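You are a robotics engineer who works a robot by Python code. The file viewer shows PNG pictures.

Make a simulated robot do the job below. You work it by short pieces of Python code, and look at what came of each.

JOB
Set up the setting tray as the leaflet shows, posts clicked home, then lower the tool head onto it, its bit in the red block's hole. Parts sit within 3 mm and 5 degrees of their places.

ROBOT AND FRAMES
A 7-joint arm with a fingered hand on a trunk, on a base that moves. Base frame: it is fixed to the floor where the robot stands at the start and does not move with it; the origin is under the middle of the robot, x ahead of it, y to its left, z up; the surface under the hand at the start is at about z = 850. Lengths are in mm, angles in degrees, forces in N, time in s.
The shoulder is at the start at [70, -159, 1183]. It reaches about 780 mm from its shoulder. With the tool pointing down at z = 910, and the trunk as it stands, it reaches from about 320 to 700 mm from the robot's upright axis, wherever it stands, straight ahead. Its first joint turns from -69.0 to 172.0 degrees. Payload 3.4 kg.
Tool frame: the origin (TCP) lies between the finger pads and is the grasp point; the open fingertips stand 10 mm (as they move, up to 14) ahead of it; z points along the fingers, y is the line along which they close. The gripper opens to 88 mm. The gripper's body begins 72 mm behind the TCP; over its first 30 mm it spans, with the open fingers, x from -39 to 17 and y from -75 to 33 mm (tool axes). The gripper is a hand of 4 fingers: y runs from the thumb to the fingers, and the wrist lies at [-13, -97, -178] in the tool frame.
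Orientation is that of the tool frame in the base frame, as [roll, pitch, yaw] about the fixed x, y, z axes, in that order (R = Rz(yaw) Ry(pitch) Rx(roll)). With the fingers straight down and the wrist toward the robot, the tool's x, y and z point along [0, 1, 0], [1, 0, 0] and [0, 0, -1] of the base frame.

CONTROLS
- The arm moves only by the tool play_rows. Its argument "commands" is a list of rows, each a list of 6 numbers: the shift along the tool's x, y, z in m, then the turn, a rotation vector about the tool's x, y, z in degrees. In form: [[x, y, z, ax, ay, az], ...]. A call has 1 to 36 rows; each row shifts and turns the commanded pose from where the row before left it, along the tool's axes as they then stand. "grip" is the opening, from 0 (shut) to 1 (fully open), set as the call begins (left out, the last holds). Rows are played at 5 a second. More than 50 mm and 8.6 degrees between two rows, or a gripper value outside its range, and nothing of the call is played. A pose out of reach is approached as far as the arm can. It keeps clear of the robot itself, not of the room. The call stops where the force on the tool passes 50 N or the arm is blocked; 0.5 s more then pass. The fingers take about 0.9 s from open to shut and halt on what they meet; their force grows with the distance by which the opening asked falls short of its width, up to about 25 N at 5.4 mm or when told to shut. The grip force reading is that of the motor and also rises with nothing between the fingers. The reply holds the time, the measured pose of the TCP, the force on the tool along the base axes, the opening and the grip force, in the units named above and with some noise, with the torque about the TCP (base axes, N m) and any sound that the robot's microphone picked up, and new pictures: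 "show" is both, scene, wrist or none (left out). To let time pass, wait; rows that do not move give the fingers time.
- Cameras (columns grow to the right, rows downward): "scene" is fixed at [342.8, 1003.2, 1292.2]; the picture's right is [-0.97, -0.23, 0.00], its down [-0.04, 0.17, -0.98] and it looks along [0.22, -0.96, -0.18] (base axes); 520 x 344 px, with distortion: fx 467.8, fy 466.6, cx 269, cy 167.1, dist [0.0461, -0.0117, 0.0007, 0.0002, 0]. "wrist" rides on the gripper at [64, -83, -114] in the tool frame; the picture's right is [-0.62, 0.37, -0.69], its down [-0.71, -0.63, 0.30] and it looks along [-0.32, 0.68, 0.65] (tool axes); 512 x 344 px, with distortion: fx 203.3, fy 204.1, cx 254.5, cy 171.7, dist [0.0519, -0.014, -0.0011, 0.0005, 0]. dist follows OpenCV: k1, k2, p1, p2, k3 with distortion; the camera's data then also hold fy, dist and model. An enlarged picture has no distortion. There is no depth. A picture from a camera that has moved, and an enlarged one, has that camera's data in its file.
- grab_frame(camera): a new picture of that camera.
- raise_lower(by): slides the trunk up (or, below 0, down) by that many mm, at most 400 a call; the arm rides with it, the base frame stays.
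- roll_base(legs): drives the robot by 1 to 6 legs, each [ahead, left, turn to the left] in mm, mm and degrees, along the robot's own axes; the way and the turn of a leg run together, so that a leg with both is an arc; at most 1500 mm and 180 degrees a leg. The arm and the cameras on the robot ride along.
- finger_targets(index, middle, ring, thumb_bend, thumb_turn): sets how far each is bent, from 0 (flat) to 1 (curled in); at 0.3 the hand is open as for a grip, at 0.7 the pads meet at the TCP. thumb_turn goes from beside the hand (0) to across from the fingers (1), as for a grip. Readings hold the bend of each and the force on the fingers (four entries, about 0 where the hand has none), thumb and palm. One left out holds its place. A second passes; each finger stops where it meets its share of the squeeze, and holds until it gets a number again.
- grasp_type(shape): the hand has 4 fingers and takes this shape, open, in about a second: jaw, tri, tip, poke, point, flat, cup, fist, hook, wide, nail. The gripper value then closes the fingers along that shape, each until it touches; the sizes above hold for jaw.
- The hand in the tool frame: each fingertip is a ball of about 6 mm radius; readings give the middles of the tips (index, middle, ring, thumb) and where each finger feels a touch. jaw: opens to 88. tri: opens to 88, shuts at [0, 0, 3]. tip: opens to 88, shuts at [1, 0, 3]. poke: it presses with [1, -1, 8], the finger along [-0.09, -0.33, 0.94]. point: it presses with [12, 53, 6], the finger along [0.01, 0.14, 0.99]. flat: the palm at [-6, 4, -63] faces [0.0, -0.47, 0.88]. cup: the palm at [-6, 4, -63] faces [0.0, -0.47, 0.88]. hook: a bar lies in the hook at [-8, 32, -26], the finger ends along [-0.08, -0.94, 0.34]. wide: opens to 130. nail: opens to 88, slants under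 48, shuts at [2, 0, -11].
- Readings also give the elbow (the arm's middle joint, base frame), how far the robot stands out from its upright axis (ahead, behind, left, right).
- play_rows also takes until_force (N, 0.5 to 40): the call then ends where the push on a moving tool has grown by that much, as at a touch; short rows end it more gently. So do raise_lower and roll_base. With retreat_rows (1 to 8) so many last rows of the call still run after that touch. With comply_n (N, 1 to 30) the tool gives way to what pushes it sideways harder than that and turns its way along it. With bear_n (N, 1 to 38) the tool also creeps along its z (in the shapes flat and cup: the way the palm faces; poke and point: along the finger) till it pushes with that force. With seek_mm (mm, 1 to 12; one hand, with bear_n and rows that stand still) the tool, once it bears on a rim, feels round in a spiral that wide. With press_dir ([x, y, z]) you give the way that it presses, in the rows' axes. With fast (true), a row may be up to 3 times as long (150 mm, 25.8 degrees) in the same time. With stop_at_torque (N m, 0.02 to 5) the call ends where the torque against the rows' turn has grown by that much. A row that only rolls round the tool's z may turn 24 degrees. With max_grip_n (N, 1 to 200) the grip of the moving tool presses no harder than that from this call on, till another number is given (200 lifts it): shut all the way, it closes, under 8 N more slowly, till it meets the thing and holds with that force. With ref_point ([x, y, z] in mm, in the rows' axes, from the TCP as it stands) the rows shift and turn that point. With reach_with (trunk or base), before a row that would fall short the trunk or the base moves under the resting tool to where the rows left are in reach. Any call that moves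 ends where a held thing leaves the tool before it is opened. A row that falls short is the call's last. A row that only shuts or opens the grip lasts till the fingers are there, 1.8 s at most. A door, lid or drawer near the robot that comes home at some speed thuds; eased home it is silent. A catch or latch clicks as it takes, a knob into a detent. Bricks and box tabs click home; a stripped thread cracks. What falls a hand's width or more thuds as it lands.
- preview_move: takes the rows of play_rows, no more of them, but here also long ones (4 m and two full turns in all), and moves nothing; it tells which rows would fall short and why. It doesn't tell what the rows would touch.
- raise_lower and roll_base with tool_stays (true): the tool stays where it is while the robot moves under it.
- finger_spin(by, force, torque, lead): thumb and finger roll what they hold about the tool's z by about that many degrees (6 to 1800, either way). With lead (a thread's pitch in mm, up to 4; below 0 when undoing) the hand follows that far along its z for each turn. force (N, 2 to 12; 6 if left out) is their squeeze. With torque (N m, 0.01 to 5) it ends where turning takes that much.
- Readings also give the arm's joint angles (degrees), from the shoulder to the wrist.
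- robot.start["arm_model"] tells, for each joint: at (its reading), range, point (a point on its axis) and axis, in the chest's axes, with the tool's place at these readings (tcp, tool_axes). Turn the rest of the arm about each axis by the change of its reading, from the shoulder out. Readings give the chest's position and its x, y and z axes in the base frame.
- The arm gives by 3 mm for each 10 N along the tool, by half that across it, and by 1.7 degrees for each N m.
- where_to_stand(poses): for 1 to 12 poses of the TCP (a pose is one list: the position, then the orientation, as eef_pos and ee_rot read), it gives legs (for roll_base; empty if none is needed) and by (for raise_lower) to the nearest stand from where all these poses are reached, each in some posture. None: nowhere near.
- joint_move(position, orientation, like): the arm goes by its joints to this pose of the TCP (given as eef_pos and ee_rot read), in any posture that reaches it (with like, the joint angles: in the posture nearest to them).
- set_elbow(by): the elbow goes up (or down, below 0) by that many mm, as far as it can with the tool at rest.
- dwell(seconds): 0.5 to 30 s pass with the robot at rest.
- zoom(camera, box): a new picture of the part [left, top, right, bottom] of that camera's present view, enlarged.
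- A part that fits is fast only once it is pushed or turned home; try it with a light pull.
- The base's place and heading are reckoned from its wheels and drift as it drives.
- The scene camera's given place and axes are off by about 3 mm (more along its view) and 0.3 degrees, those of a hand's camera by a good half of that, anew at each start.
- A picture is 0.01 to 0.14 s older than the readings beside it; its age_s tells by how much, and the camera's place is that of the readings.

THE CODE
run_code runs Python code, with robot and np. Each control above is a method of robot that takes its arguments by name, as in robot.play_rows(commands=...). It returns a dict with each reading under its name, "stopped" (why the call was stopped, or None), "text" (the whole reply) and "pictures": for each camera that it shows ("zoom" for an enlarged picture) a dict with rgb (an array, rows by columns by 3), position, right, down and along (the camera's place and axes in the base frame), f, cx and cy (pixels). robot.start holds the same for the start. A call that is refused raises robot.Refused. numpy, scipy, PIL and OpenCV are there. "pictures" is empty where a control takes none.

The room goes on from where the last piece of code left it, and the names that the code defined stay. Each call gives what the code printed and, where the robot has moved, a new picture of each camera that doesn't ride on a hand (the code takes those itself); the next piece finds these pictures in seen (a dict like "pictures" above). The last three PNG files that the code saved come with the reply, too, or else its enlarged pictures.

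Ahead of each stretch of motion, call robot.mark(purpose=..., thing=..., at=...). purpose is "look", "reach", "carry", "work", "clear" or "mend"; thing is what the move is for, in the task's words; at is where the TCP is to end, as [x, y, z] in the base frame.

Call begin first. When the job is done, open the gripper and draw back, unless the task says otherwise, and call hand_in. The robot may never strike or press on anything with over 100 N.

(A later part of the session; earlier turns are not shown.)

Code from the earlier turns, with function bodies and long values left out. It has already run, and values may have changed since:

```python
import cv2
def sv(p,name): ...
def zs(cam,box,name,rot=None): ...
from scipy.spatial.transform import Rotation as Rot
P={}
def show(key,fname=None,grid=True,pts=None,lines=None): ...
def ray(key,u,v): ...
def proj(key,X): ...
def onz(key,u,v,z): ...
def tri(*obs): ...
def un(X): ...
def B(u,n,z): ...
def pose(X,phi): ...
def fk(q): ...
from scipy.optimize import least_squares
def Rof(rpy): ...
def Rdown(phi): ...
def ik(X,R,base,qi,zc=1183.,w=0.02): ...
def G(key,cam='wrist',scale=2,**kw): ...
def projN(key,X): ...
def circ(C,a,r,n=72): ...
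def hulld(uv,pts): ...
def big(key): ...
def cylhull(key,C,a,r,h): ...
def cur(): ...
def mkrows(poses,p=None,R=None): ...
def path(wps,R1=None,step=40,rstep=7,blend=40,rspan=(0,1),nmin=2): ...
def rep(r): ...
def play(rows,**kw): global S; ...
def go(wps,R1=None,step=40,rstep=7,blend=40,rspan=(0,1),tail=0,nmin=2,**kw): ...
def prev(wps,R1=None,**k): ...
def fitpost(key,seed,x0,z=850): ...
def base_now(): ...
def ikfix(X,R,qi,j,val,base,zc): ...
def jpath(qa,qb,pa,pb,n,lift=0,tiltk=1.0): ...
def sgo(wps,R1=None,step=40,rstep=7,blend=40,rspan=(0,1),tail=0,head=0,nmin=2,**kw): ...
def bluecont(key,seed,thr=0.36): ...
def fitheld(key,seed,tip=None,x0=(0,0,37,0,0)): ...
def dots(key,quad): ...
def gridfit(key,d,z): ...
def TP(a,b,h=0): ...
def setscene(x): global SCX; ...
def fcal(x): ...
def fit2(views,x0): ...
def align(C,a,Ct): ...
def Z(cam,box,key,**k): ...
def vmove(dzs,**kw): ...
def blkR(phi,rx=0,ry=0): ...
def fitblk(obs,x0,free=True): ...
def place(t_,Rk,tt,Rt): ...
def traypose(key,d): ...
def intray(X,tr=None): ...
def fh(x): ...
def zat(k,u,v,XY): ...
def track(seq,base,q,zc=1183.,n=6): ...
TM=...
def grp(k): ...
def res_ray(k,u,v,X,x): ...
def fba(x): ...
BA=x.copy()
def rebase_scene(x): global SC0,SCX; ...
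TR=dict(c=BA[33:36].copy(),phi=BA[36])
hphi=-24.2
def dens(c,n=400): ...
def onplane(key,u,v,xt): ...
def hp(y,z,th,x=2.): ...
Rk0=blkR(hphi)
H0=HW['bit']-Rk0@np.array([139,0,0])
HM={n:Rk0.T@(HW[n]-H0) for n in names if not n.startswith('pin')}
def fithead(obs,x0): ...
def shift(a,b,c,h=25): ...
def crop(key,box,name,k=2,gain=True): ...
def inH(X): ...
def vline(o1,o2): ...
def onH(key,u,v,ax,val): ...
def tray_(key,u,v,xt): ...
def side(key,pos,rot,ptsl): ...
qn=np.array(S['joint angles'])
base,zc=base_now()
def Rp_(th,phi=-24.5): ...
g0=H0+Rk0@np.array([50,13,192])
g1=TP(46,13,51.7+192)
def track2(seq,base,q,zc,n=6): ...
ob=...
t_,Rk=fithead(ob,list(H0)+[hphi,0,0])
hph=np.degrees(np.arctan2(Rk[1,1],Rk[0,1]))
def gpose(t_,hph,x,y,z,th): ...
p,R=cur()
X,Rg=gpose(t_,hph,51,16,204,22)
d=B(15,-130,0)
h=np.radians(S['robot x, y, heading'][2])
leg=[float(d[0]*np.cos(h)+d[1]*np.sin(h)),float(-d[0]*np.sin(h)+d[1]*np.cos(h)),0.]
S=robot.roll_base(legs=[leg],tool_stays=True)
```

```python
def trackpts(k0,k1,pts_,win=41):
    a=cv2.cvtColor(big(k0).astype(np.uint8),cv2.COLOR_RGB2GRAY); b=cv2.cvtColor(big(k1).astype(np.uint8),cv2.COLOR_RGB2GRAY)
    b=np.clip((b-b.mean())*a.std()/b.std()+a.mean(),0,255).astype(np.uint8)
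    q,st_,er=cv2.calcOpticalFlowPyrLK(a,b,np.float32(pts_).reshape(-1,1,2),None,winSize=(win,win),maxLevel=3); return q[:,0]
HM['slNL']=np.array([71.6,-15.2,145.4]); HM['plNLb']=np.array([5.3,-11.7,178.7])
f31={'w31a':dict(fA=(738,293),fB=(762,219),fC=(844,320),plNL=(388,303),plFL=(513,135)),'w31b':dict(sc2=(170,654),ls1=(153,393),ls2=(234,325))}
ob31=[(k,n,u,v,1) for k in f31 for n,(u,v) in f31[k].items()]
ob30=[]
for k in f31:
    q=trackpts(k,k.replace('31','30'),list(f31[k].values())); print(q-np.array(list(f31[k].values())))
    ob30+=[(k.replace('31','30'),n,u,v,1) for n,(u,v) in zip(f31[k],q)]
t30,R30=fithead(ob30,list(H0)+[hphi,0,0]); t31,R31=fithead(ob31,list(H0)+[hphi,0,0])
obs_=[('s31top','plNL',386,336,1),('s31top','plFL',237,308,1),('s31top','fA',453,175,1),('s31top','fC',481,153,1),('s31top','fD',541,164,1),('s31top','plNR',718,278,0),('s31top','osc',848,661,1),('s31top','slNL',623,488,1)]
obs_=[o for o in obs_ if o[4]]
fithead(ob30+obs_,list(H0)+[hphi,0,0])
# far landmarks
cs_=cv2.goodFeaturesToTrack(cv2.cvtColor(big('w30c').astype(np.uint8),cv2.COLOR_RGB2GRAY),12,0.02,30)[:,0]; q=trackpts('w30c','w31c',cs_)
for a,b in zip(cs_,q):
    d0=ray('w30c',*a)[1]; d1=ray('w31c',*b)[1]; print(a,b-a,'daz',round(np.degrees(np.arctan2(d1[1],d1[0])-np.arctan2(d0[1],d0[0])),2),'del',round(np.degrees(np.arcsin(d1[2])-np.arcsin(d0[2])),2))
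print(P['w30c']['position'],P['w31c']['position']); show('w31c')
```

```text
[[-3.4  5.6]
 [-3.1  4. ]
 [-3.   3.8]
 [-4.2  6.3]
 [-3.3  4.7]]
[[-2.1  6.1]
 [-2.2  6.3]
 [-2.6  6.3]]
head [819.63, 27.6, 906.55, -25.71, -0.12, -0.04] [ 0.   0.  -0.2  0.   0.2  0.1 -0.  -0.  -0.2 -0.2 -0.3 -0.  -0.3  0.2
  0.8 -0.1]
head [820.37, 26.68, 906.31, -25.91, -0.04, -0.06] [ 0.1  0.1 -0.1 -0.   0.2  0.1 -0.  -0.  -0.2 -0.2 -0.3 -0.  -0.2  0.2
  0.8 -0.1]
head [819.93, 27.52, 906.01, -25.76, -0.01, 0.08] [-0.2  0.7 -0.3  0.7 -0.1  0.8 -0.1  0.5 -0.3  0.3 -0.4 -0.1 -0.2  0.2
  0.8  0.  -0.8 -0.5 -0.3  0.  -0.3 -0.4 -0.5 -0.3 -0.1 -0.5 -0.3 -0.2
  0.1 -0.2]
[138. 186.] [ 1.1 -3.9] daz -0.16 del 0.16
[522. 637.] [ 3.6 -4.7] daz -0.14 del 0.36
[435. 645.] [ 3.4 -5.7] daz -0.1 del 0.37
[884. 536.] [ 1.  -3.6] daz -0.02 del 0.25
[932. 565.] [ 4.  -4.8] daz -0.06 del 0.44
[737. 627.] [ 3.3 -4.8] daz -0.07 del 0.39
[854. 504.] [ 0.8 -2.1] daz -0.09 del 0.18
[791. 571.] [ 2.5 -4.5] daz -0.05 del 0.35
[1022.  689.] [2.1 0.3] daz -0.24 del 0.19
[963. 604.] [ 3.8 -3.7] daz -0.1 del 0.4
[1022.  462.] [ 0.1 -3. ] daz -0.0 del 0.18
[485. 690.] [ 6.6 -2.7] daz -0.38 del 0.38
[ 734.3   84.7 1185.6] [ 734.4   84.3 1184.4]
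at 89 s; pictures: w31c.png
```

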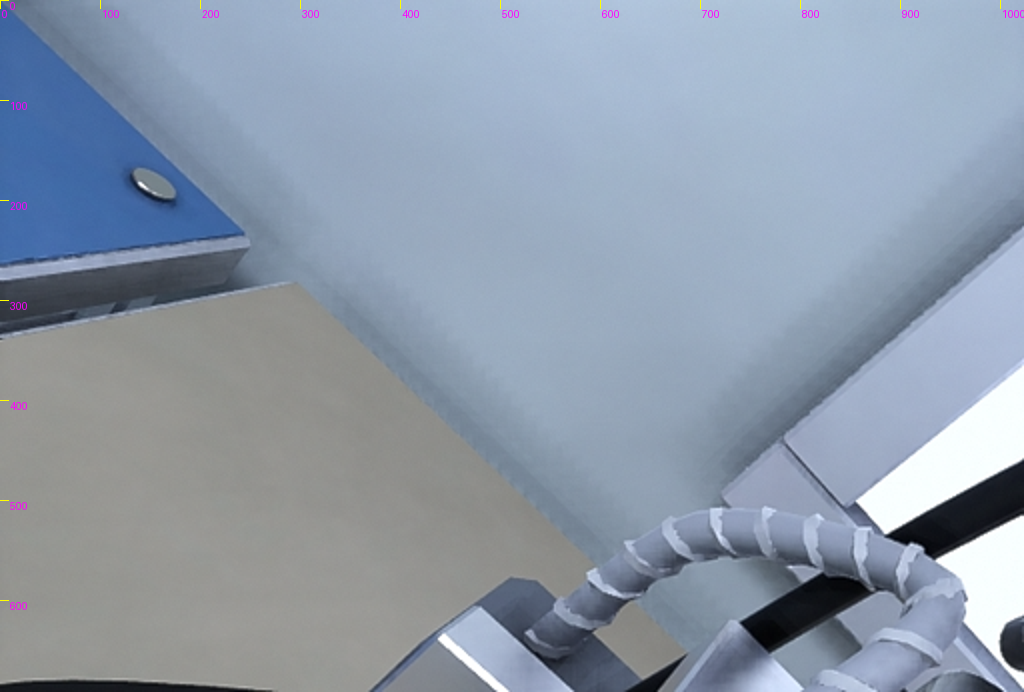

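```python
tH=np.array([820.3,26.8,906.3]); hph=-25.8
X,Rg=gpose(tH,hph,50.7,18.8,186.5,31)
robot.mark(purpose='reach',thing='tool head',at=[float(v) for v in X])
sgo([X],Rg,step=7,rstep=4,tail=2)
p,R=cur(); print('tcp in head',blkR(hph).T@(p-tH))
Z('wrist',[100,130,290,290],'w32a'); Z('scene',[145,130,225,190],'s32')
```

```text
6 rows
t 90.1 stopped None pos [815.0, -25.9, 1093.3] un [-310.5  754.  1093.3] rot [149.1, -0.1, 64.3] 
 F [-0.4, 0.0, -0.3] T [-0.01, -0.02, 0.01] w 82.9 gf 0.0 ff [0.1, 0.0, 0.0, 0.0, 0.0, 0.0] 
 tips [[5.1, 50.1, 2.0], [-9.7, 50.5, 4.2], [-23.0, 49.7, -0.3], [0.7, -50.1, 1.0]] 
 q [116.0, 9.5, 48.2, 71.4, 53.4, 63.0, -75.4] elbow [433.5, -135.0, 1292.5]
  > mean force: [0.33, -0.03, 0.17]
  > joints allow a turn about the tool's z of: [50.0, -50.0]
tcp in head [ 49.8  18.2 187. ]
at 90 s; pictures: scene, w32a.png, s32.png
```

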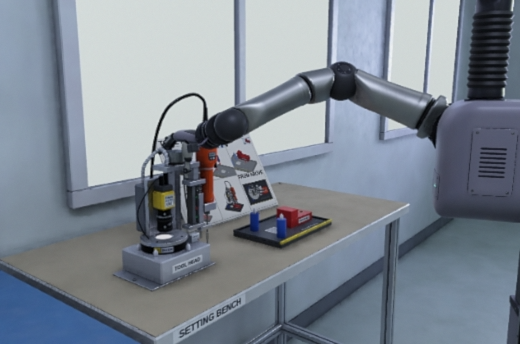

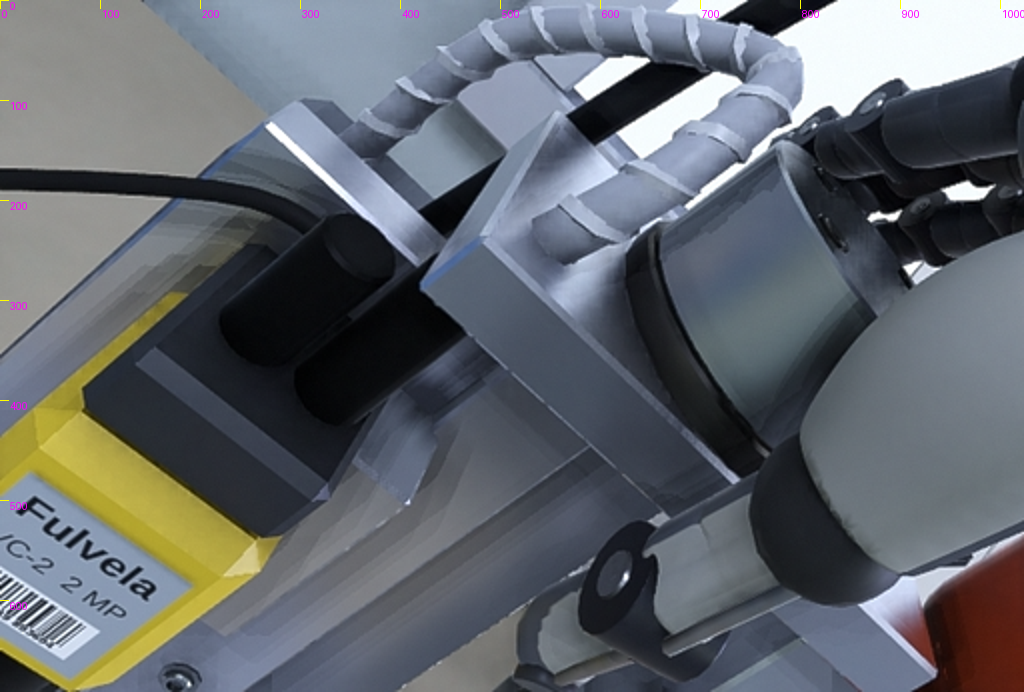

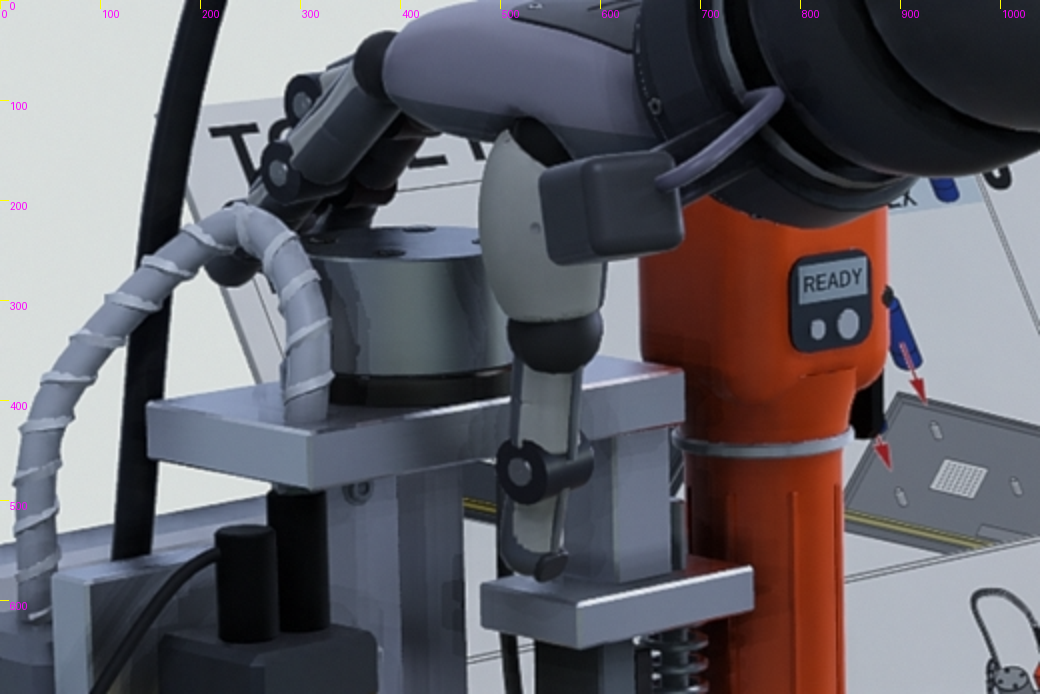

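```python
play([[0]*6]*7,grip=0.0,max_grip_n=200)
Z('wrist',[100,130,290,290],'w33a'); Z('scene',[145,130,225,190],'s33'); Z('scene',[125,212,225,279],'s33bot')
for c in [(225,192),(368,130),(210,70),(420,75)]: print(c,np.round(np.array(shift(P['s33bot']['rgb'],P['s31bot']['rgb'],c)[0])/2.14,2))
```

```text
t 92.9 stopped None pos [814.0, -26.4, 1091.6] un [-309.6  753.3 1091.6] rot [149.1, 0.0, 64.2] 
 F [-1.8, 0.9, 0.0] T [-0.03, 0.0, 0.01] w 41.3 gf 24.7 ff [19.0, 8.1, 0.0, 0.0, 30.8, 0.0] 
 tips [[4.4, 27.3, 2.1], [-8.8, 23.1, 3.4], [-22.7, 22.2, 0.1], [0.0, -32.3, 1.7]] 
 q [115.9, 9.5, 48.2, 71.6, 53.4, 63.1, -75.2] elbow [432.9, -132.7, 1289.8]
  > mean force: [-0.8, 0.31, -0.19]
  > touch: [[6.6, 32.3, -19.8], [-8.2, 19.5, 1.8], -, [-0.1, -31.8, -9.3]]
  > joints allow a turn about the tool's z of: [50.0, -50.0]
(225, 192) [ 0.  -0.1]
(368, 130) [ 0.  -0.1]
(210, 70) [-0.  -0.1]
(420, 75) [ 0. -0.]
at 93 s; pictures: scene, w33a.png, s33.png, s33bot.png
```

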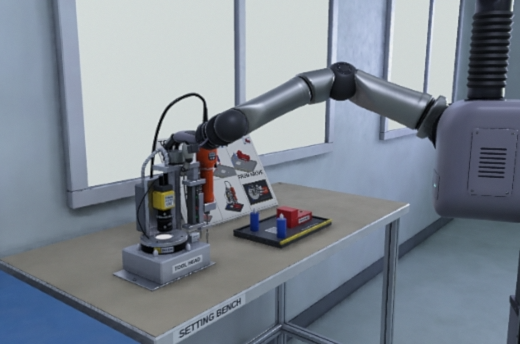

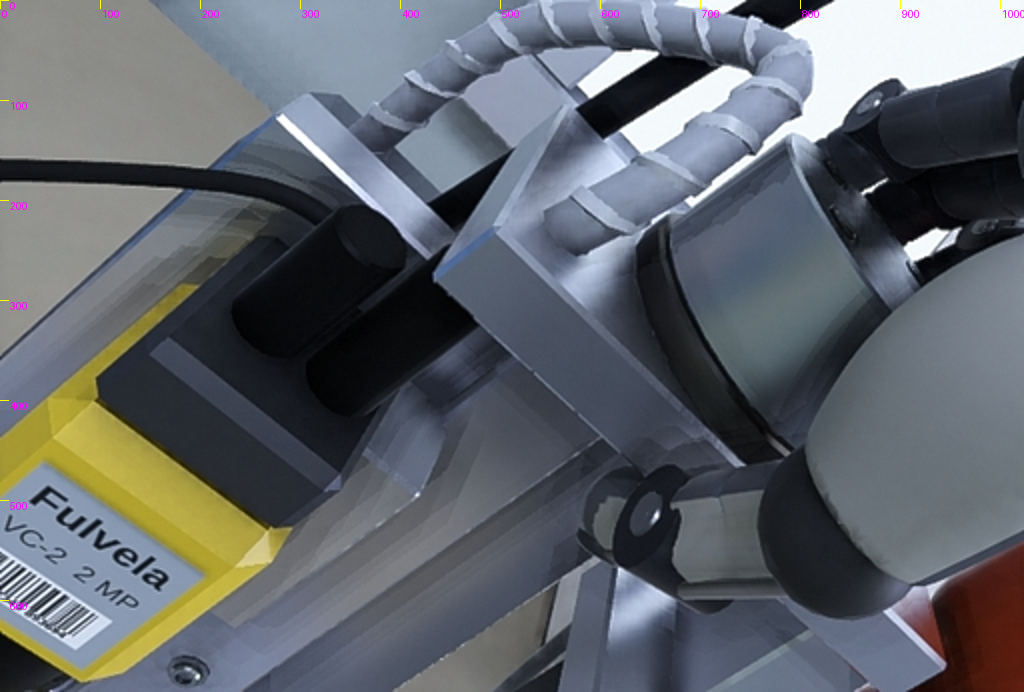

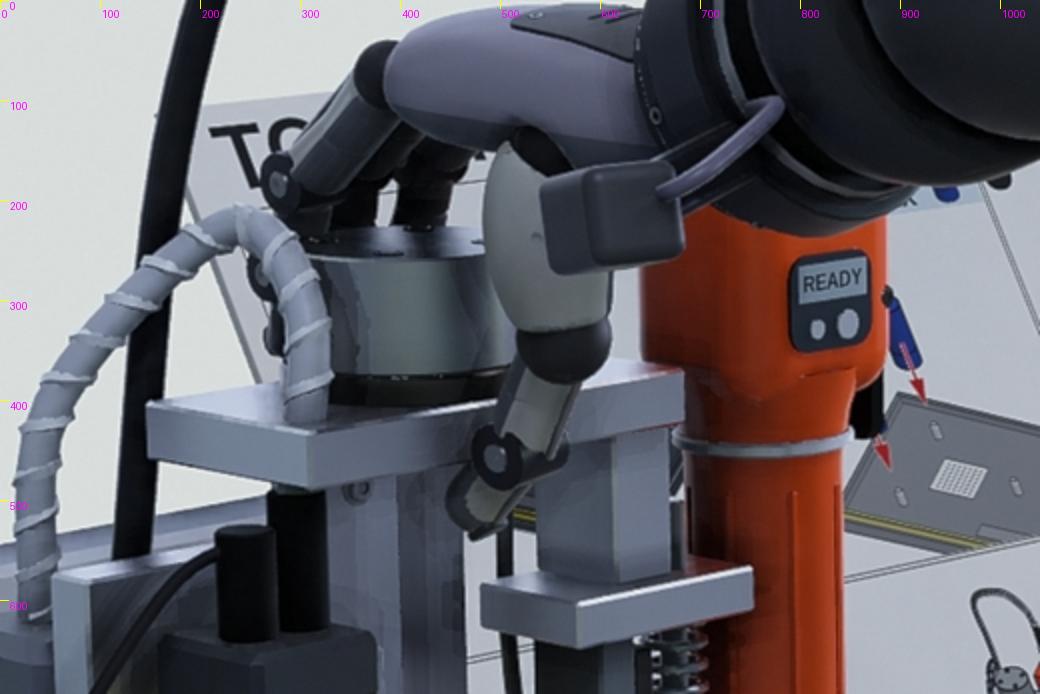

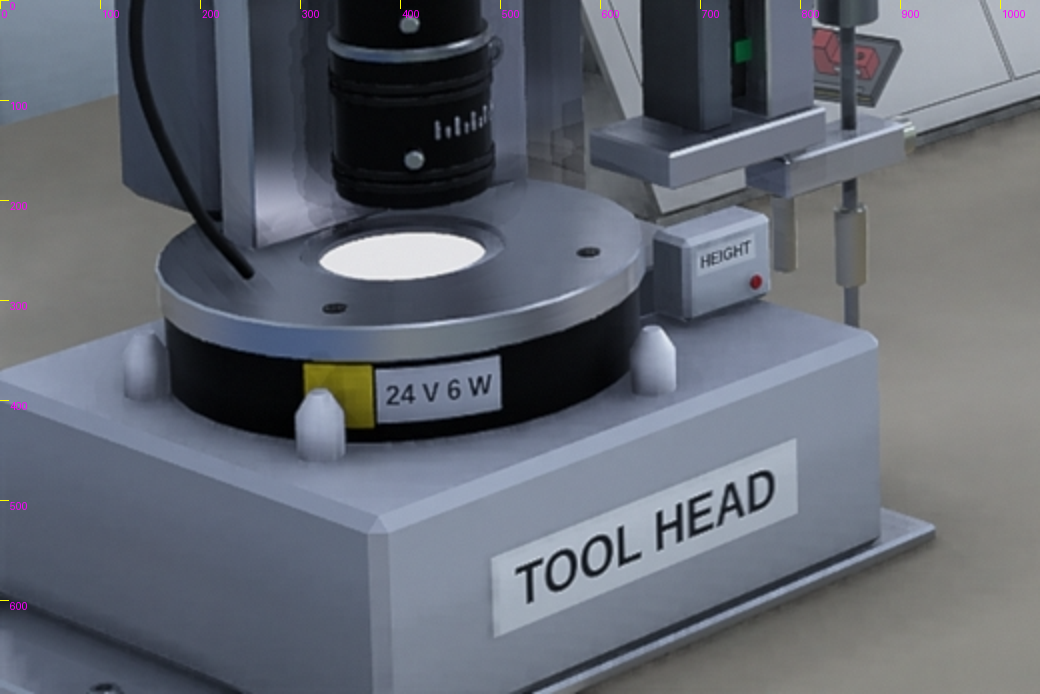

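```python
robot.mark(purpose='carry',thing='tool head',at=[float(v) for v in TP(46.6,18.8,51.7+187)])
vmove([2,5,9,13,16,17,17,17,17])
Z('wrist',[100,130,290,290],'w34a'); Z('scene',[145,125,225,185],'s34'); Z('scene',[125,212,225,279],'s34bot')
```

```text
t 95.7 stopped None pos [815.1, -26.9, 1111.2] un [-309.6  754.5 1111.2] rot [148.8, 0.0, 64.3] 
 F [0.1, -0.3, -18.4] T [-0.07, -0.08, 0.0] w 40.5 gf 24.7 ff [17.5, 6.9, 0.0, 0.1, 34.4, 0.0] 
 tips [[5.4, 26.3, 1.8], [-10.1, 23.4, 3.3], [-22.7, 22.2, 0.1], [-0.8, -33.3, 1.9]] 
 q [118.5, 10.2, 48.8, 72.7, 54.7, 63.7, -76.8] elbow [425.1, -135.7, 1301.4]
  > mean force: [0.09, 0.05, -18.89]
  > touch: [[6.6, 31.0, -18.8], [-8.9, 19.4, 2.0], -, [-0.1, -32.3, -8.4]]
  > joints allow a turn about the tool's z of: [50.0, -50.0]
at 96 s; pictures: scene, w34a.png, s34.png, s34bot.png
```

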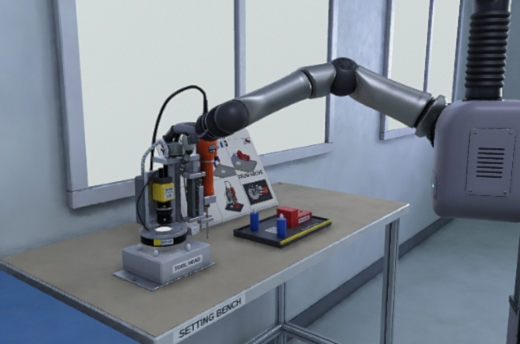

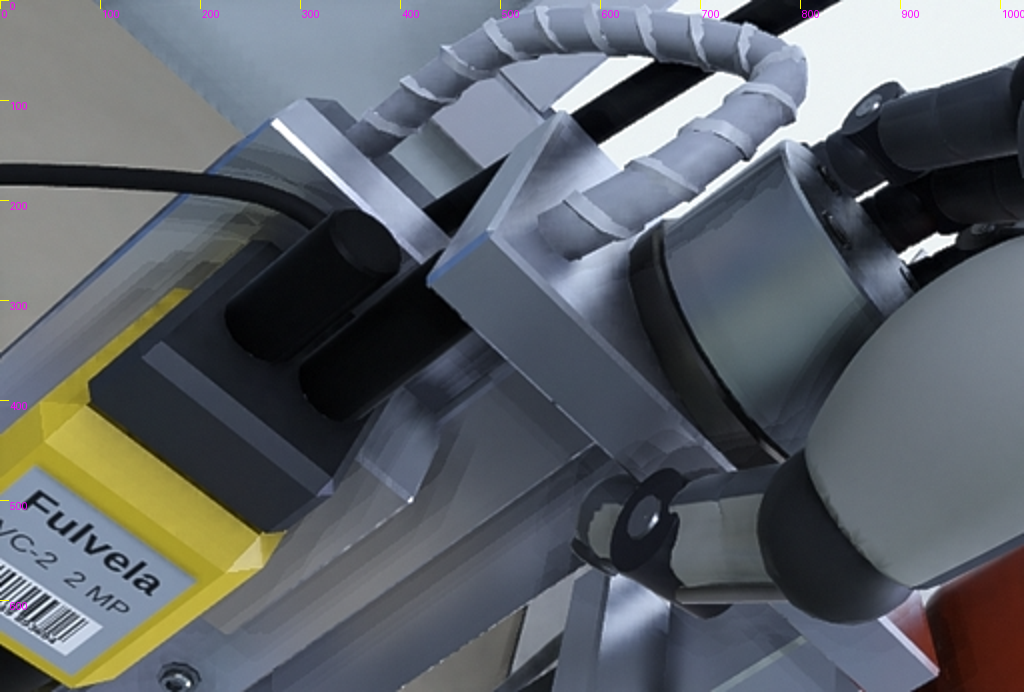

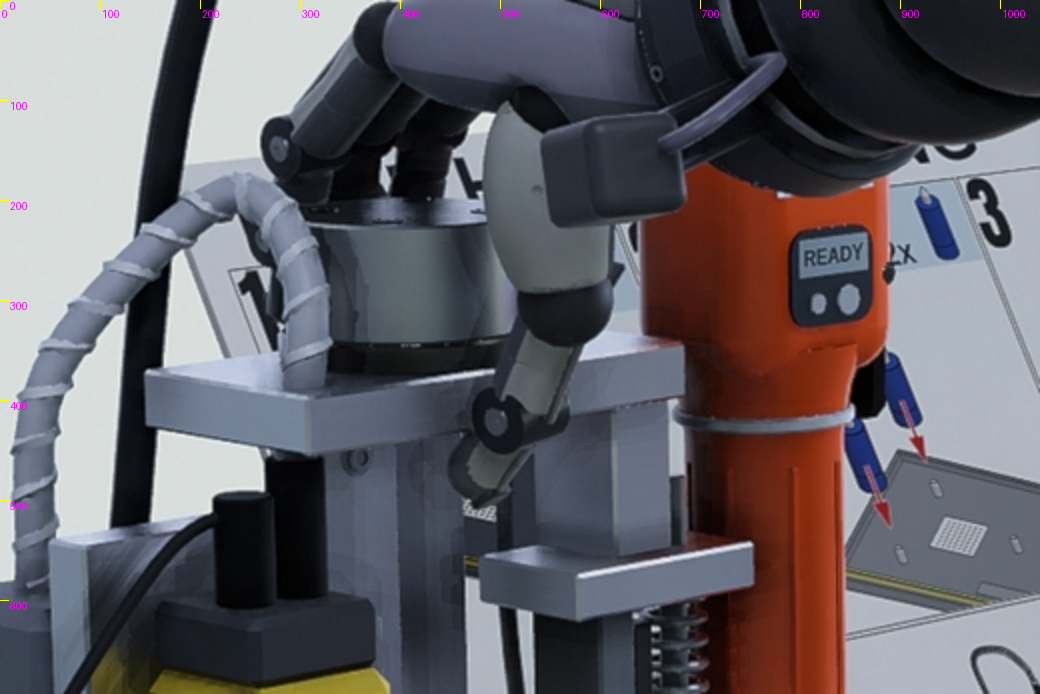

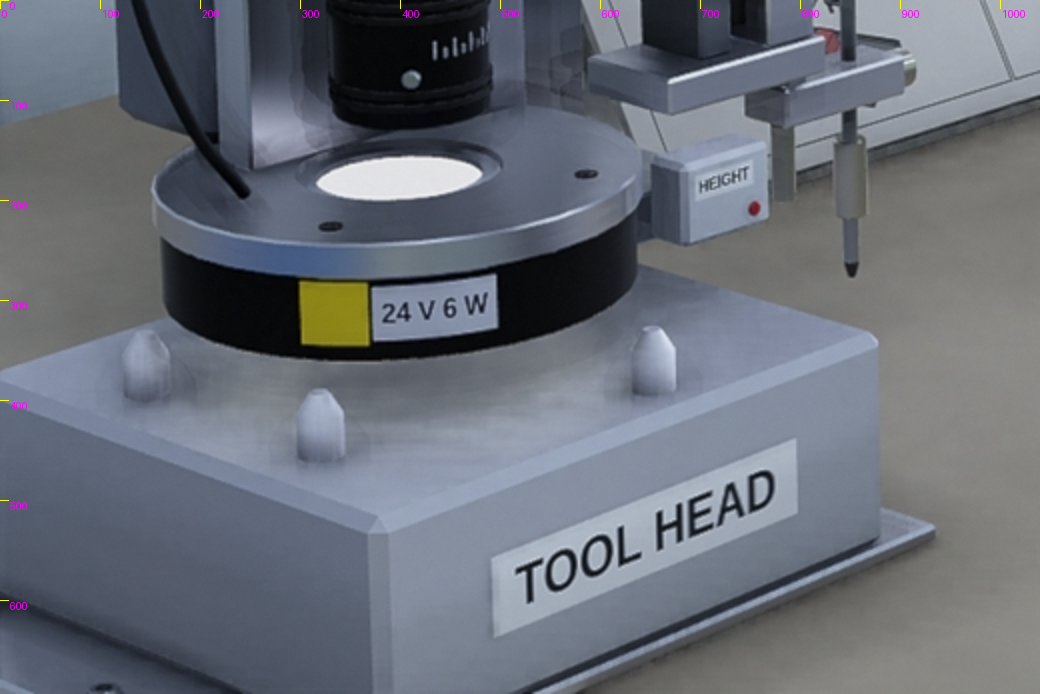

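```python
ob=[('s34bot','sc1',330,226,1),('s34bot','sc2',586,174,1),('s34bot','led',754,208,1),('s34bot','bit',852,274,1),('s34bot','ls1',411,79,1),('s34','plNL',310,396,1),('s34','plFL',145,370,1),('s34','slNL',577,578,1),('w34a','plNL',489,231,1),('w34a','plFL',562,111,1),('w34a','plNLb',427,283,1)]
t_,Rk=fithead(ob,list(tH+[0,0,18])+[hph,0,0])
p,R=cur(); Tin=(R.T@(t_-p),R.T@Rk)
tt=TP(-4.1,0,51.7); Rt=blkR(TR['phi'])
pt,Rn=place(t_,Rk,tt+[0,0,22],Rt); print(tt,pt)
up=975-t_[2]
wp=[p+[0,0,up],np.r_[pt[:2],p[2]+up],pt]
rows=mkrows(path(wp,Rn,step=24,blend=35,rspan=(.1,.8)))+[[0]*6]*3; print(len(rows),robot.preview_move(commands=rows)['text'])
for X,Rr in path(wp,Rn,step=24,blend=35,rspan=(.1,.8))[::2]:
    o=X+Rr@Tin[0]; print(intray(o),intray(o+Rr@Tin[1]@HM['bit']))
```

```text
head [819.76, 27.23, 924.18, -25.94, -0.36, 0.33] [-0.1 -0.1 -0.2 -0.2 -0.1  0.1  0.1  0.2 -0.1 -0.2 -0.5 -0.1 -0.1  0.2
  0.2 -0.9  0.2  0.6 -0.5  0.  -0.4  0.5]
[ 621.6 -282.2  914.1] [ 617.8 -335.  1123.6]
24 every row is in reach
fingertips at the last pose, as now bent (base frame): [[640.0, -340.0, 1135.0], [633.0, -354.0, 1132.0], [625.0, -364.0, 1135.0], [592.0, -325.0, 1104.0]]
[-367.8   52.5   67.5] [-229.    48.6   32.4]
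[-357.9   51.1  104.8] [-219.2   47.2   69.8]
[-314.1   44.8  112.5] [-175.3   41.5   77.6]
[-268.6   38.2  112.4] [-129.7   35.5   77.6]
[-223.    31.6  112.4] [-84.1  29.5  77.7]
[-177.4   25.   112.3] [-38.5  23.5  77.7]
[-131.9   18.5  112.3] [ 7.1 17.5 77.8]
[-86.3  11.9 112.2] [52.7 11.6 77.9]
[-40.9   5.3 112.2] [98.1  5.3 77.9]
[-4.7  0.1 92. ] [134.3   0.1  57.7]
[-4.1 -0.  73.7] [134.9  -0.   39.4]
at 96 s; pictures: scene
```

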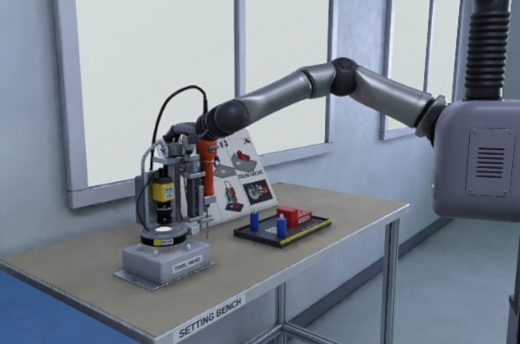

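```python
play(rows)
r=G('w35'); Z('scene',[240,190,320,244],'s35bot'); Z('scene',[230,115,330,190],'s35top'); Z('wrist',[100,130,290,290],'w35a'); show('w35'); show('s35bot'); show('s35top')
```

```text
t 101.4 stopped None pos [618.0, -335.4, 1124.0] un [  52.6  701.2 1124. ] rot [148.8, 0.2, 65.9] 
 F [0.1, -0.9, -19.8] T [-0.06, -0.09, -0.02] w 39.9 gf 25.0 ff [17.2, 7.0, 0.1, 0.1, 34.5, 0.1] 
 tips [[5.4, 26.3, 1.8], [-10.1, 23.4, 3.3], [-22.7, 22.2, 0.1], [0.8, -34.3, 2.5]] 
 q [150.9, 94.7, 39.7, 122.5, 34.3, 61.6, -117.0] elbow [187.1, -385.4, 1170.7]
  > mean force: [-0.07, -0.14, -18.73]
  > touch: [[6.0, 31.6, -17.8], [-9.2, 18.8, 2.7], -, [0.0, -32.5, -7.6]]
  > joints allow a turn about the tool's z of: [310.0, -30.0]
at 101 s; pictures: scene, w35.png, s35bot.png, s35top.png
```

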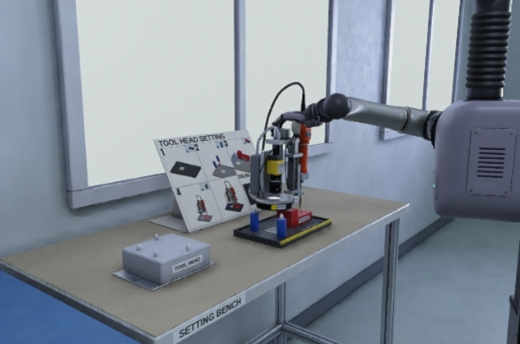

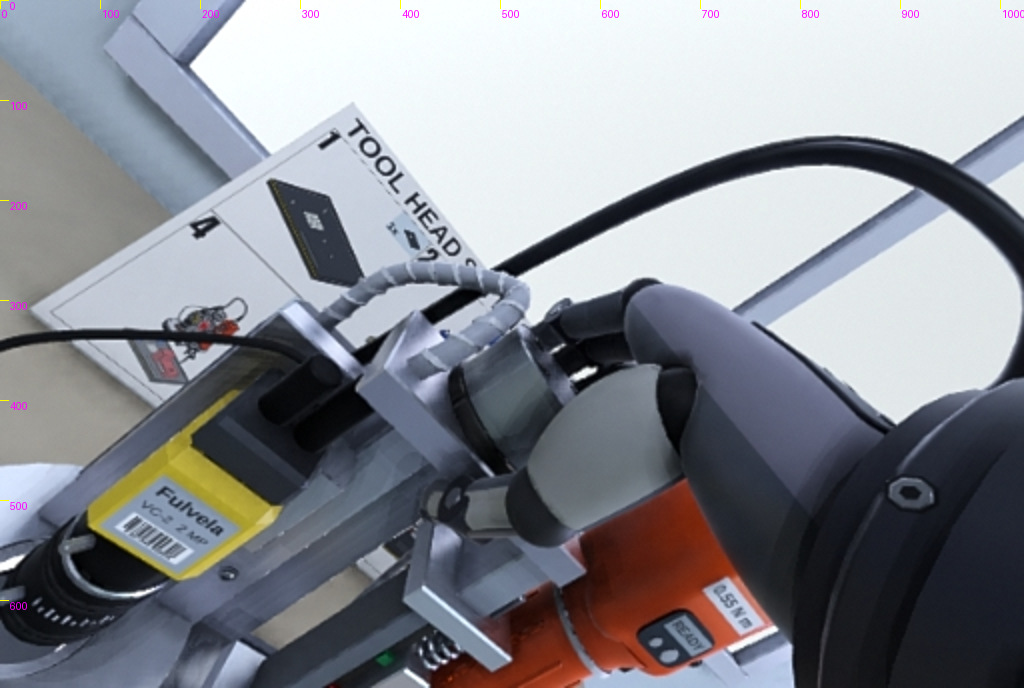

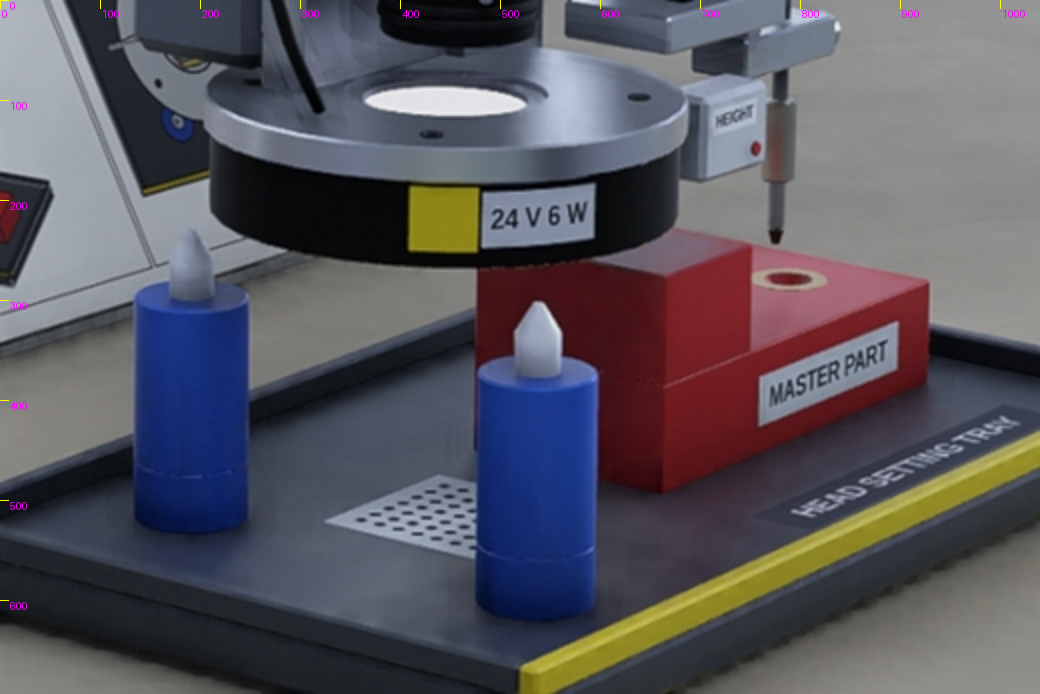

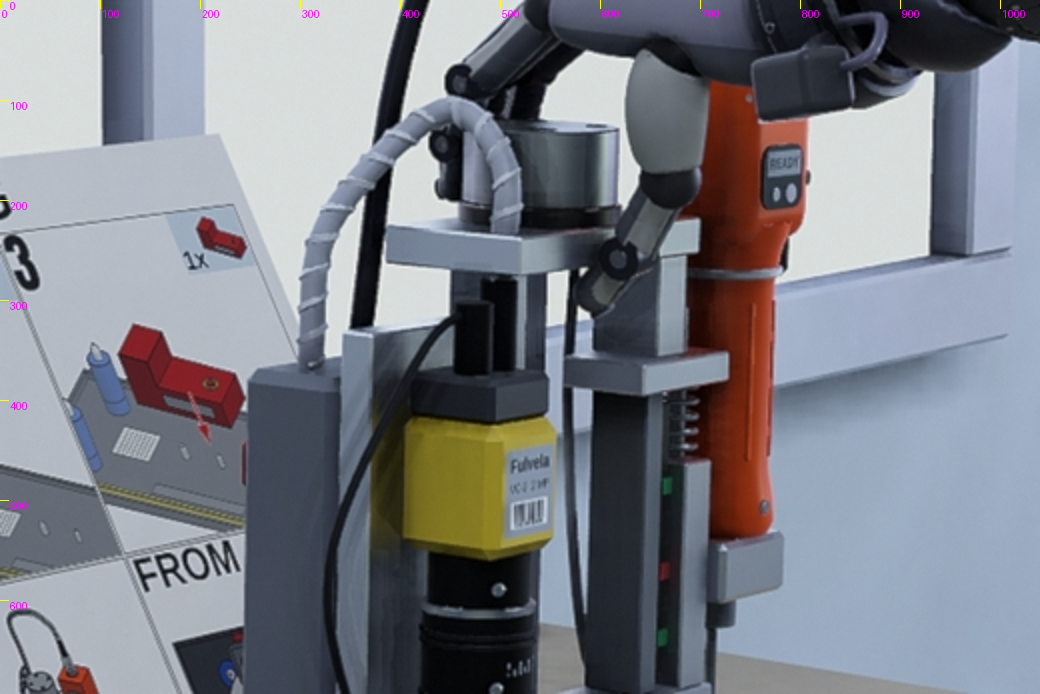

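```python
show('w35a')
q=trackpts('w34a','w35a',[(489,231),(562,111),(427,283),(180,678)]); print(q)
Z('wrist',[0,190,200,344],'w35b')
ob=[('s35bot','sc1',431,133,1),('s35bot','sc2',638,97,1),('s35bot','led',756,148,1),('s35bot','bit',776,241,1),('s35top','ls1',499,689,1),('s35top','ls2',499,590,1),('s35top','plNL',519,238,1),('s35top','plFL',387,227,1),('s35top','slNL',642,367,1),('s35top','osc',764,507,1),('w35a','plNL',*q[0],1),('w35a','plFL',*q[1],1),('w35a','plNLb',*q[2],1),('w35','slNL',419,588,.5),('w35','ls2',67,546,.5)]
t_,Rk=fithead(ob,list(tt+[0,0,22])+[-24.4,0,0])
print('origin in tray',intray(t_),'bit',intray(t_+Rk@HM['bit']))
for n,(u,v) in dict(hole=(790,280),tipN=(538,302),tipF=(191,230),sqFL=(325,521),botLF=(661,493),lowRF=(928,281)).items(): print(n,(u,v),projN('s35bot',TP(*TM[n])))
# leaflet corners, from the wrist views of the first stand
def old2new(X): return Rot.from_euler('z',BA[32],degrees=True).apply(X-np.array([700,-150,0]))+np.array([700,-150,0])+[BA[30],BA[31],0]
LB,e1=tri(('w23',307,239),('w10',376,203),('w14',545,198),('w6',438,172)); LT,e2=tri(('w23',529,35),('w14',898,2)); print(LB,e1,LT,e2)
print(proj('w35',old2new(LB)),(27,312),proj('w35',old2new(LT)),(353,101))
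```

```text
[[493.1 231.3]
 [562.8 107.6]
 [429.7 282.2]
 [166.5 671.2]]
head [620.8, -275.5, 937.19, -23.39, -0.82, 1.63] [ 0.1 -0.1  0.3 -0.4  0.1  0.   0.3  0.7 -0.9 -0.4 -1.1 -0.7 -0.2 -0.8
 -1.1 -0.5  0.6 -1.3 -0.5 -0.4 -0.2  1.3 -1.3  0.6 -1.   1.3  0.1  0.9
 -0.3  0.7]
origin in tray [-9.9 -3.5 74.8] bit [128.1  -1.5  36.6]
hole (790, 280) [[786.3 280. ]]
tipN (538, 302) [[535.4 303.7]]
tipF (191, 230) [[191.  230.6]]
sqFL (325, 521) [[321.7 521. ]]
botLF (661, 493) [[663.7 491.9]]
lowRF (928, 281) [[927.1 279.3]]
[ 864.6 -221.   855.2] [0.4, 0.52, 0.73, 0.24] [1008.8 -289.8 1109.6] [0.76, 0.76]
[ 29.5 310.7] (27, 312) [351.  106.9] (353, 101)
at 101 s; pictures: w35a.png, w35b.png
```

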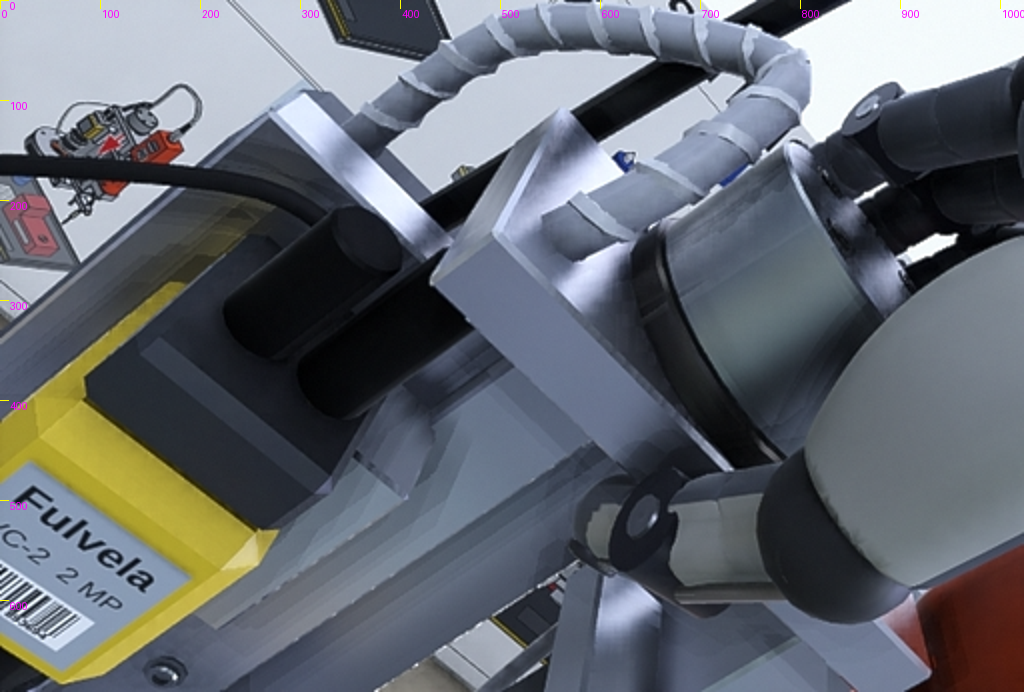

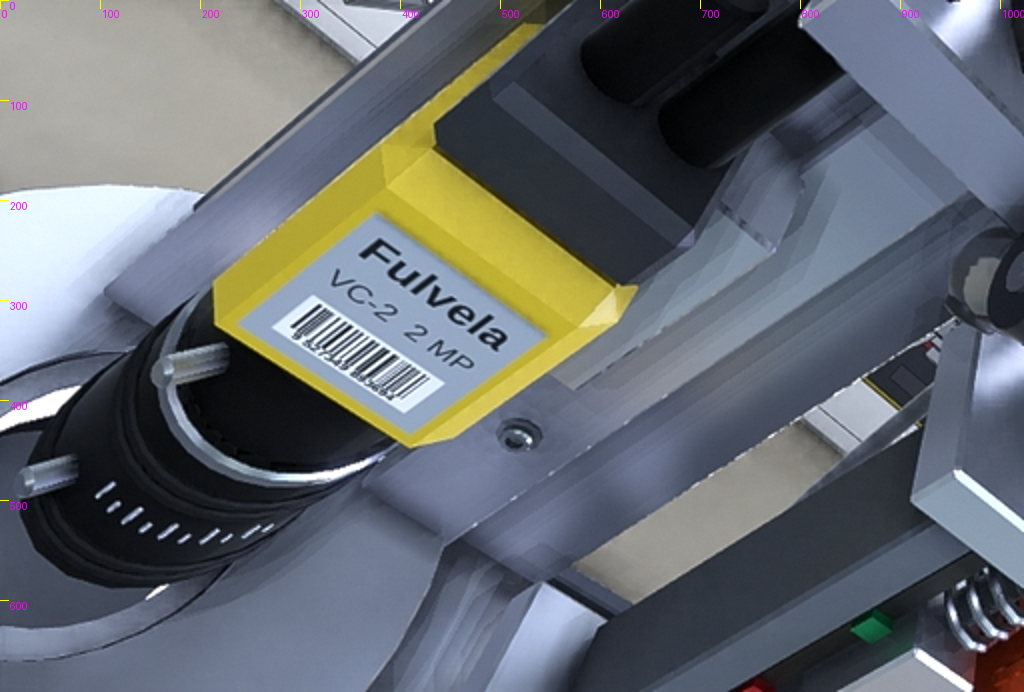

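```python
def triH(obs):
    A=np.zeros((3,3));b=np.zeros(3);rs=[]
    for k,u,v,t,Rr in obs:
        o,d=ray(k,u,v); o=Rr.T@(o-t); d=Rr.T@d; rs.append((o,d)); M=np.eye(3)-np.outer(d,d);A+=M;b+=M@o
    X=np.linalg.solve(A,b); print(X,[round(float(np.linalg.norm(np.cross(X-o,d))),2) for o,d in rs]); return X
t34,R34=np.array([819.76,27.23,924.18]),blkR(-25.94,-0.36,0.33)
HM['bsc']=triH([('w24bot',652,283,H0,Rk0),('w31b',560,363,t31,R31),('w34a',180,678,t34,R34),('w27b',812,317,np.array([817.63,26.53,905.95]),blkR(-26.27,-.4,-.3))])
HM['labTL']=triH([('w24bot',571,113,H0,Rk0),('w31b',368,222,t31,R31),('w34a',38,465,t34,R34),('sh_top',373,634,H0,Rk0)])
HM['labTR']=triH([('w24bot',649,196,H0,Rk0),('w31b',521,325,t31,R31),('w34a',196,579,t34,R34),('sh_top',459,612,H0,Rk0)])
HM['labBR']=triH([('w24bot',587,231,H0,Rk0),('w31b',428,389,t31,R31),('w34a',76,672,t34,R34)])
HM['ls1']=triH([('w24bot',425,232,H0,Rk0),('w31b',153,393,t31,R31),('sh_bot',428,158,H0,Rk0)])
HM['ls2']=triH([('w24bot',487,183,H0,Rk0),('w31b',234,325,t31,R31),('sh_bot',423,23,H0,Rk0)])
ow=[('w35a','plNL',495,232,1),('w35a','plFL',562,109,1),('w35a','plNLb',430,282,1),('w35b','slNL',960,473,1),('w35b','ls2',166,371,1),('w35b','ls1',26,482,1),('w35b','bsc',519,436,1),('w35b','labTL',376,212,1),('w35b','labTR',551,334,1),('w35b','labBR',412,433,1)]
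osn=[o for o in ob if o[0].startswith('s')]
a_,b_=fithead(ow,list(tt+[0,0,22])+[-24.4,0,0]); print('wrist only',intray(a_),intray(a_+b_@HM['bit']))
a_,b_=fithead(osn,list(tt+[0,0,22])+[-24.4,0,0]); print('scene only',intray(a_),intray(a_+b_@HM['bit']))
def joint(ow,osn,x0):
    def f(x):
        Rk=blkR(*x[3:6]); e=[]
        for k,n,u,v,w in ow+osn:
            o,d=ray(k,u,v)
            if k[0]=='w': o=o+x[6:9]; d=Rot.from_rotvec(np.radians(x[9:12])).apply(d)
            else: o=o+x[12]*P[k]['right']+x[13]*P[k]['down']
            q=x[:3]+Rk@HM[n]-o; q-=d*(q@d); e+=[w*q@P[k]['right']/.4,w*q@P[k]['down']/.4]
        for n,(u,v) in dict(hole=(790,280),tipN=(538,302),tipF=(191,230),sqFL=(325,521),botLF=(661,493),lowRF=(928,281)).items():
            k='s35bot'; o,d=ray(k,u,v); o=o+x[12]*P[k]['right']+x[13]*P[k]['down']; q=TP(*TM[n])-o; q-=d*(q@d); e+=[q@P[k]['right']/.5,q@P[k]['down']/.5]
        return np.r_[e,x[6:9]/1.5,x[9:12]/.25]
    s=least_squares(f,list(x0)+[0]*8); x=s.x; print(np.round(x,2).tolist(),'rms',s.fun.std()); t,Rk=x[:3],blkR(*x[3:6]); print('origin',intray(t),'bit',intray(t+Rk@HM['bit'])); return t,Rk,x
t_,Rk,xj=joint(ow,osn,list(tt+[0,0,22])+[-24.4,0,0])
```

```text
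[41.8 18.  59.9] [0.84, 0.34, 0.16, 1.05]
[ -8.4 -17.2 125.9] [0.44, 0.28, 0.21, 0.12]
[ 16.2 -17.7 126.2] [0.8, 0.62, 0.14, 0.06]
[ 14.8 -20.8 105.3] [1.57, 1.07, 0.7]
[ -9.5 -16.4  52.9] [0.58, 0.51, 0.14]
[ -9.1 -15.9  84. ] [0.29, 0.27, 0.04]
head [622.84, -277.77, 937.78, -23.6, -0.62, 1.31] [ 0.5  0.1 -0.1 -0.5  0.   0.2 -0.6  0.2  0.3  0.1 -0.1  0.2  0.2  0.2
  0.2  0.2 -0.4 -0.1  0.  -0.5]
wrist only [-8.7 -0.7 75.3] [129.5   0.9  37.9]
head [622.15, -282.71, 935.32, -23.46, -0.56, 1.51] [ 0.3  0.1  0.3 -0.3 -0.1 -0.   0.1  0.2 -0.7  0.1 -0.3 -0.2  0.3  0.3
 -0.3  0.4  0.9 -0.5 -0.5 -0. ]
scene only [-3.9  0.7 72.9] [134.2   2.7  35. ]
[621.77, -279.0, 936.14, -23.41, -0.53, 1.45, -1.36, -1.58, -1.62, 0.07, -0.02, -0.01, -0.32, -0.07] rms 0.8504396962841603
origin [-7.1 -1.2 73.7] bit [131.    0.9  35.9]
at 101 s; pictures: none, as the robot has not moved
```

```python
pt,Rn=place(t_,Rk,TP(-4.1,0,64.5),Rt); print(pt)
p,R=cur()
sgo([np.r_[pt[:2],p[2]-2],pt],Rn,step=3,rstep=.8,blend=3,rspan=(0,.5),tail=3)
Z('wrist',[100,130,290,290],'w36a'); Z('wrist',[0,190,200,344],'w36b'); Z('scene',[230,115,330,190],'s36top'); Z('scene',[240,190,320,244],'s36bot')
def retrack(obs,a,b):
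    out=[]
    for k,n,u,v,w in obs:
        k1=k.replace(a,b); q=trackpts(k,k1,[(u,v)],win=31)[0]; out.append((k1,n,float(q[0]),float(q[1]),w))
    return out
ow2=retrack(ow,'35','36'); print([(o[1],round(o[2]-q[2]),round(o[3]-q[3])) for o,q in zip(ow2,ow)])
show('w36b'); show('s36top'); show('s36bot')
```

```text
[ 617.2 -333.5 1116.2]
10 rows
t 103.6 stopped None pos [617.2, -333.5, 1115.2] un [  51.2  699.7 1115.2] rot [148.0, 1.5, 64.8] 
 F [1.4, 0.3, -18.6] T [-0.05, -0.05, 0.0] w 39.9 gf 25.2 ff [17.4, 6.9, 0.0, 0.0, 34.6, 0.0] 
 tips [[5.4, 26.3, 1.8], [-10.1, 23.4, 3.3], [-22.7, 22.2, 0.1], [0.8, -34.3, 2.5]] 
 q [149.8, 94.2, 38.4, 123.8, 30.5, 62.6, -114.1] elbow [187.9, -387.2, 1174.4]
  > mean force: [0.19, -0.1, -18.81]
  > touch: [[6.4, 31.1, -18.2], [-8.5, 18.8, 2.7], -, [1.0, -33.1, -8.2]]
  > joints allow a turn about the tool's z of: [310.0, -30.0]
[('plNL', 2, 0), ('plFL', -1, -1), ('plNLb', 1, 0), ('slNL', -2, 0), ('ls2', -7, -1), ('ls1', -9, 0), ('bsc', -5, -1), ('labTL', -3, -1), ('labTR', -2, -1), ('labBR', -4, 0)]
at 104 s; pictures: scene, w36b.png, s36top.png, s36bot.png
```

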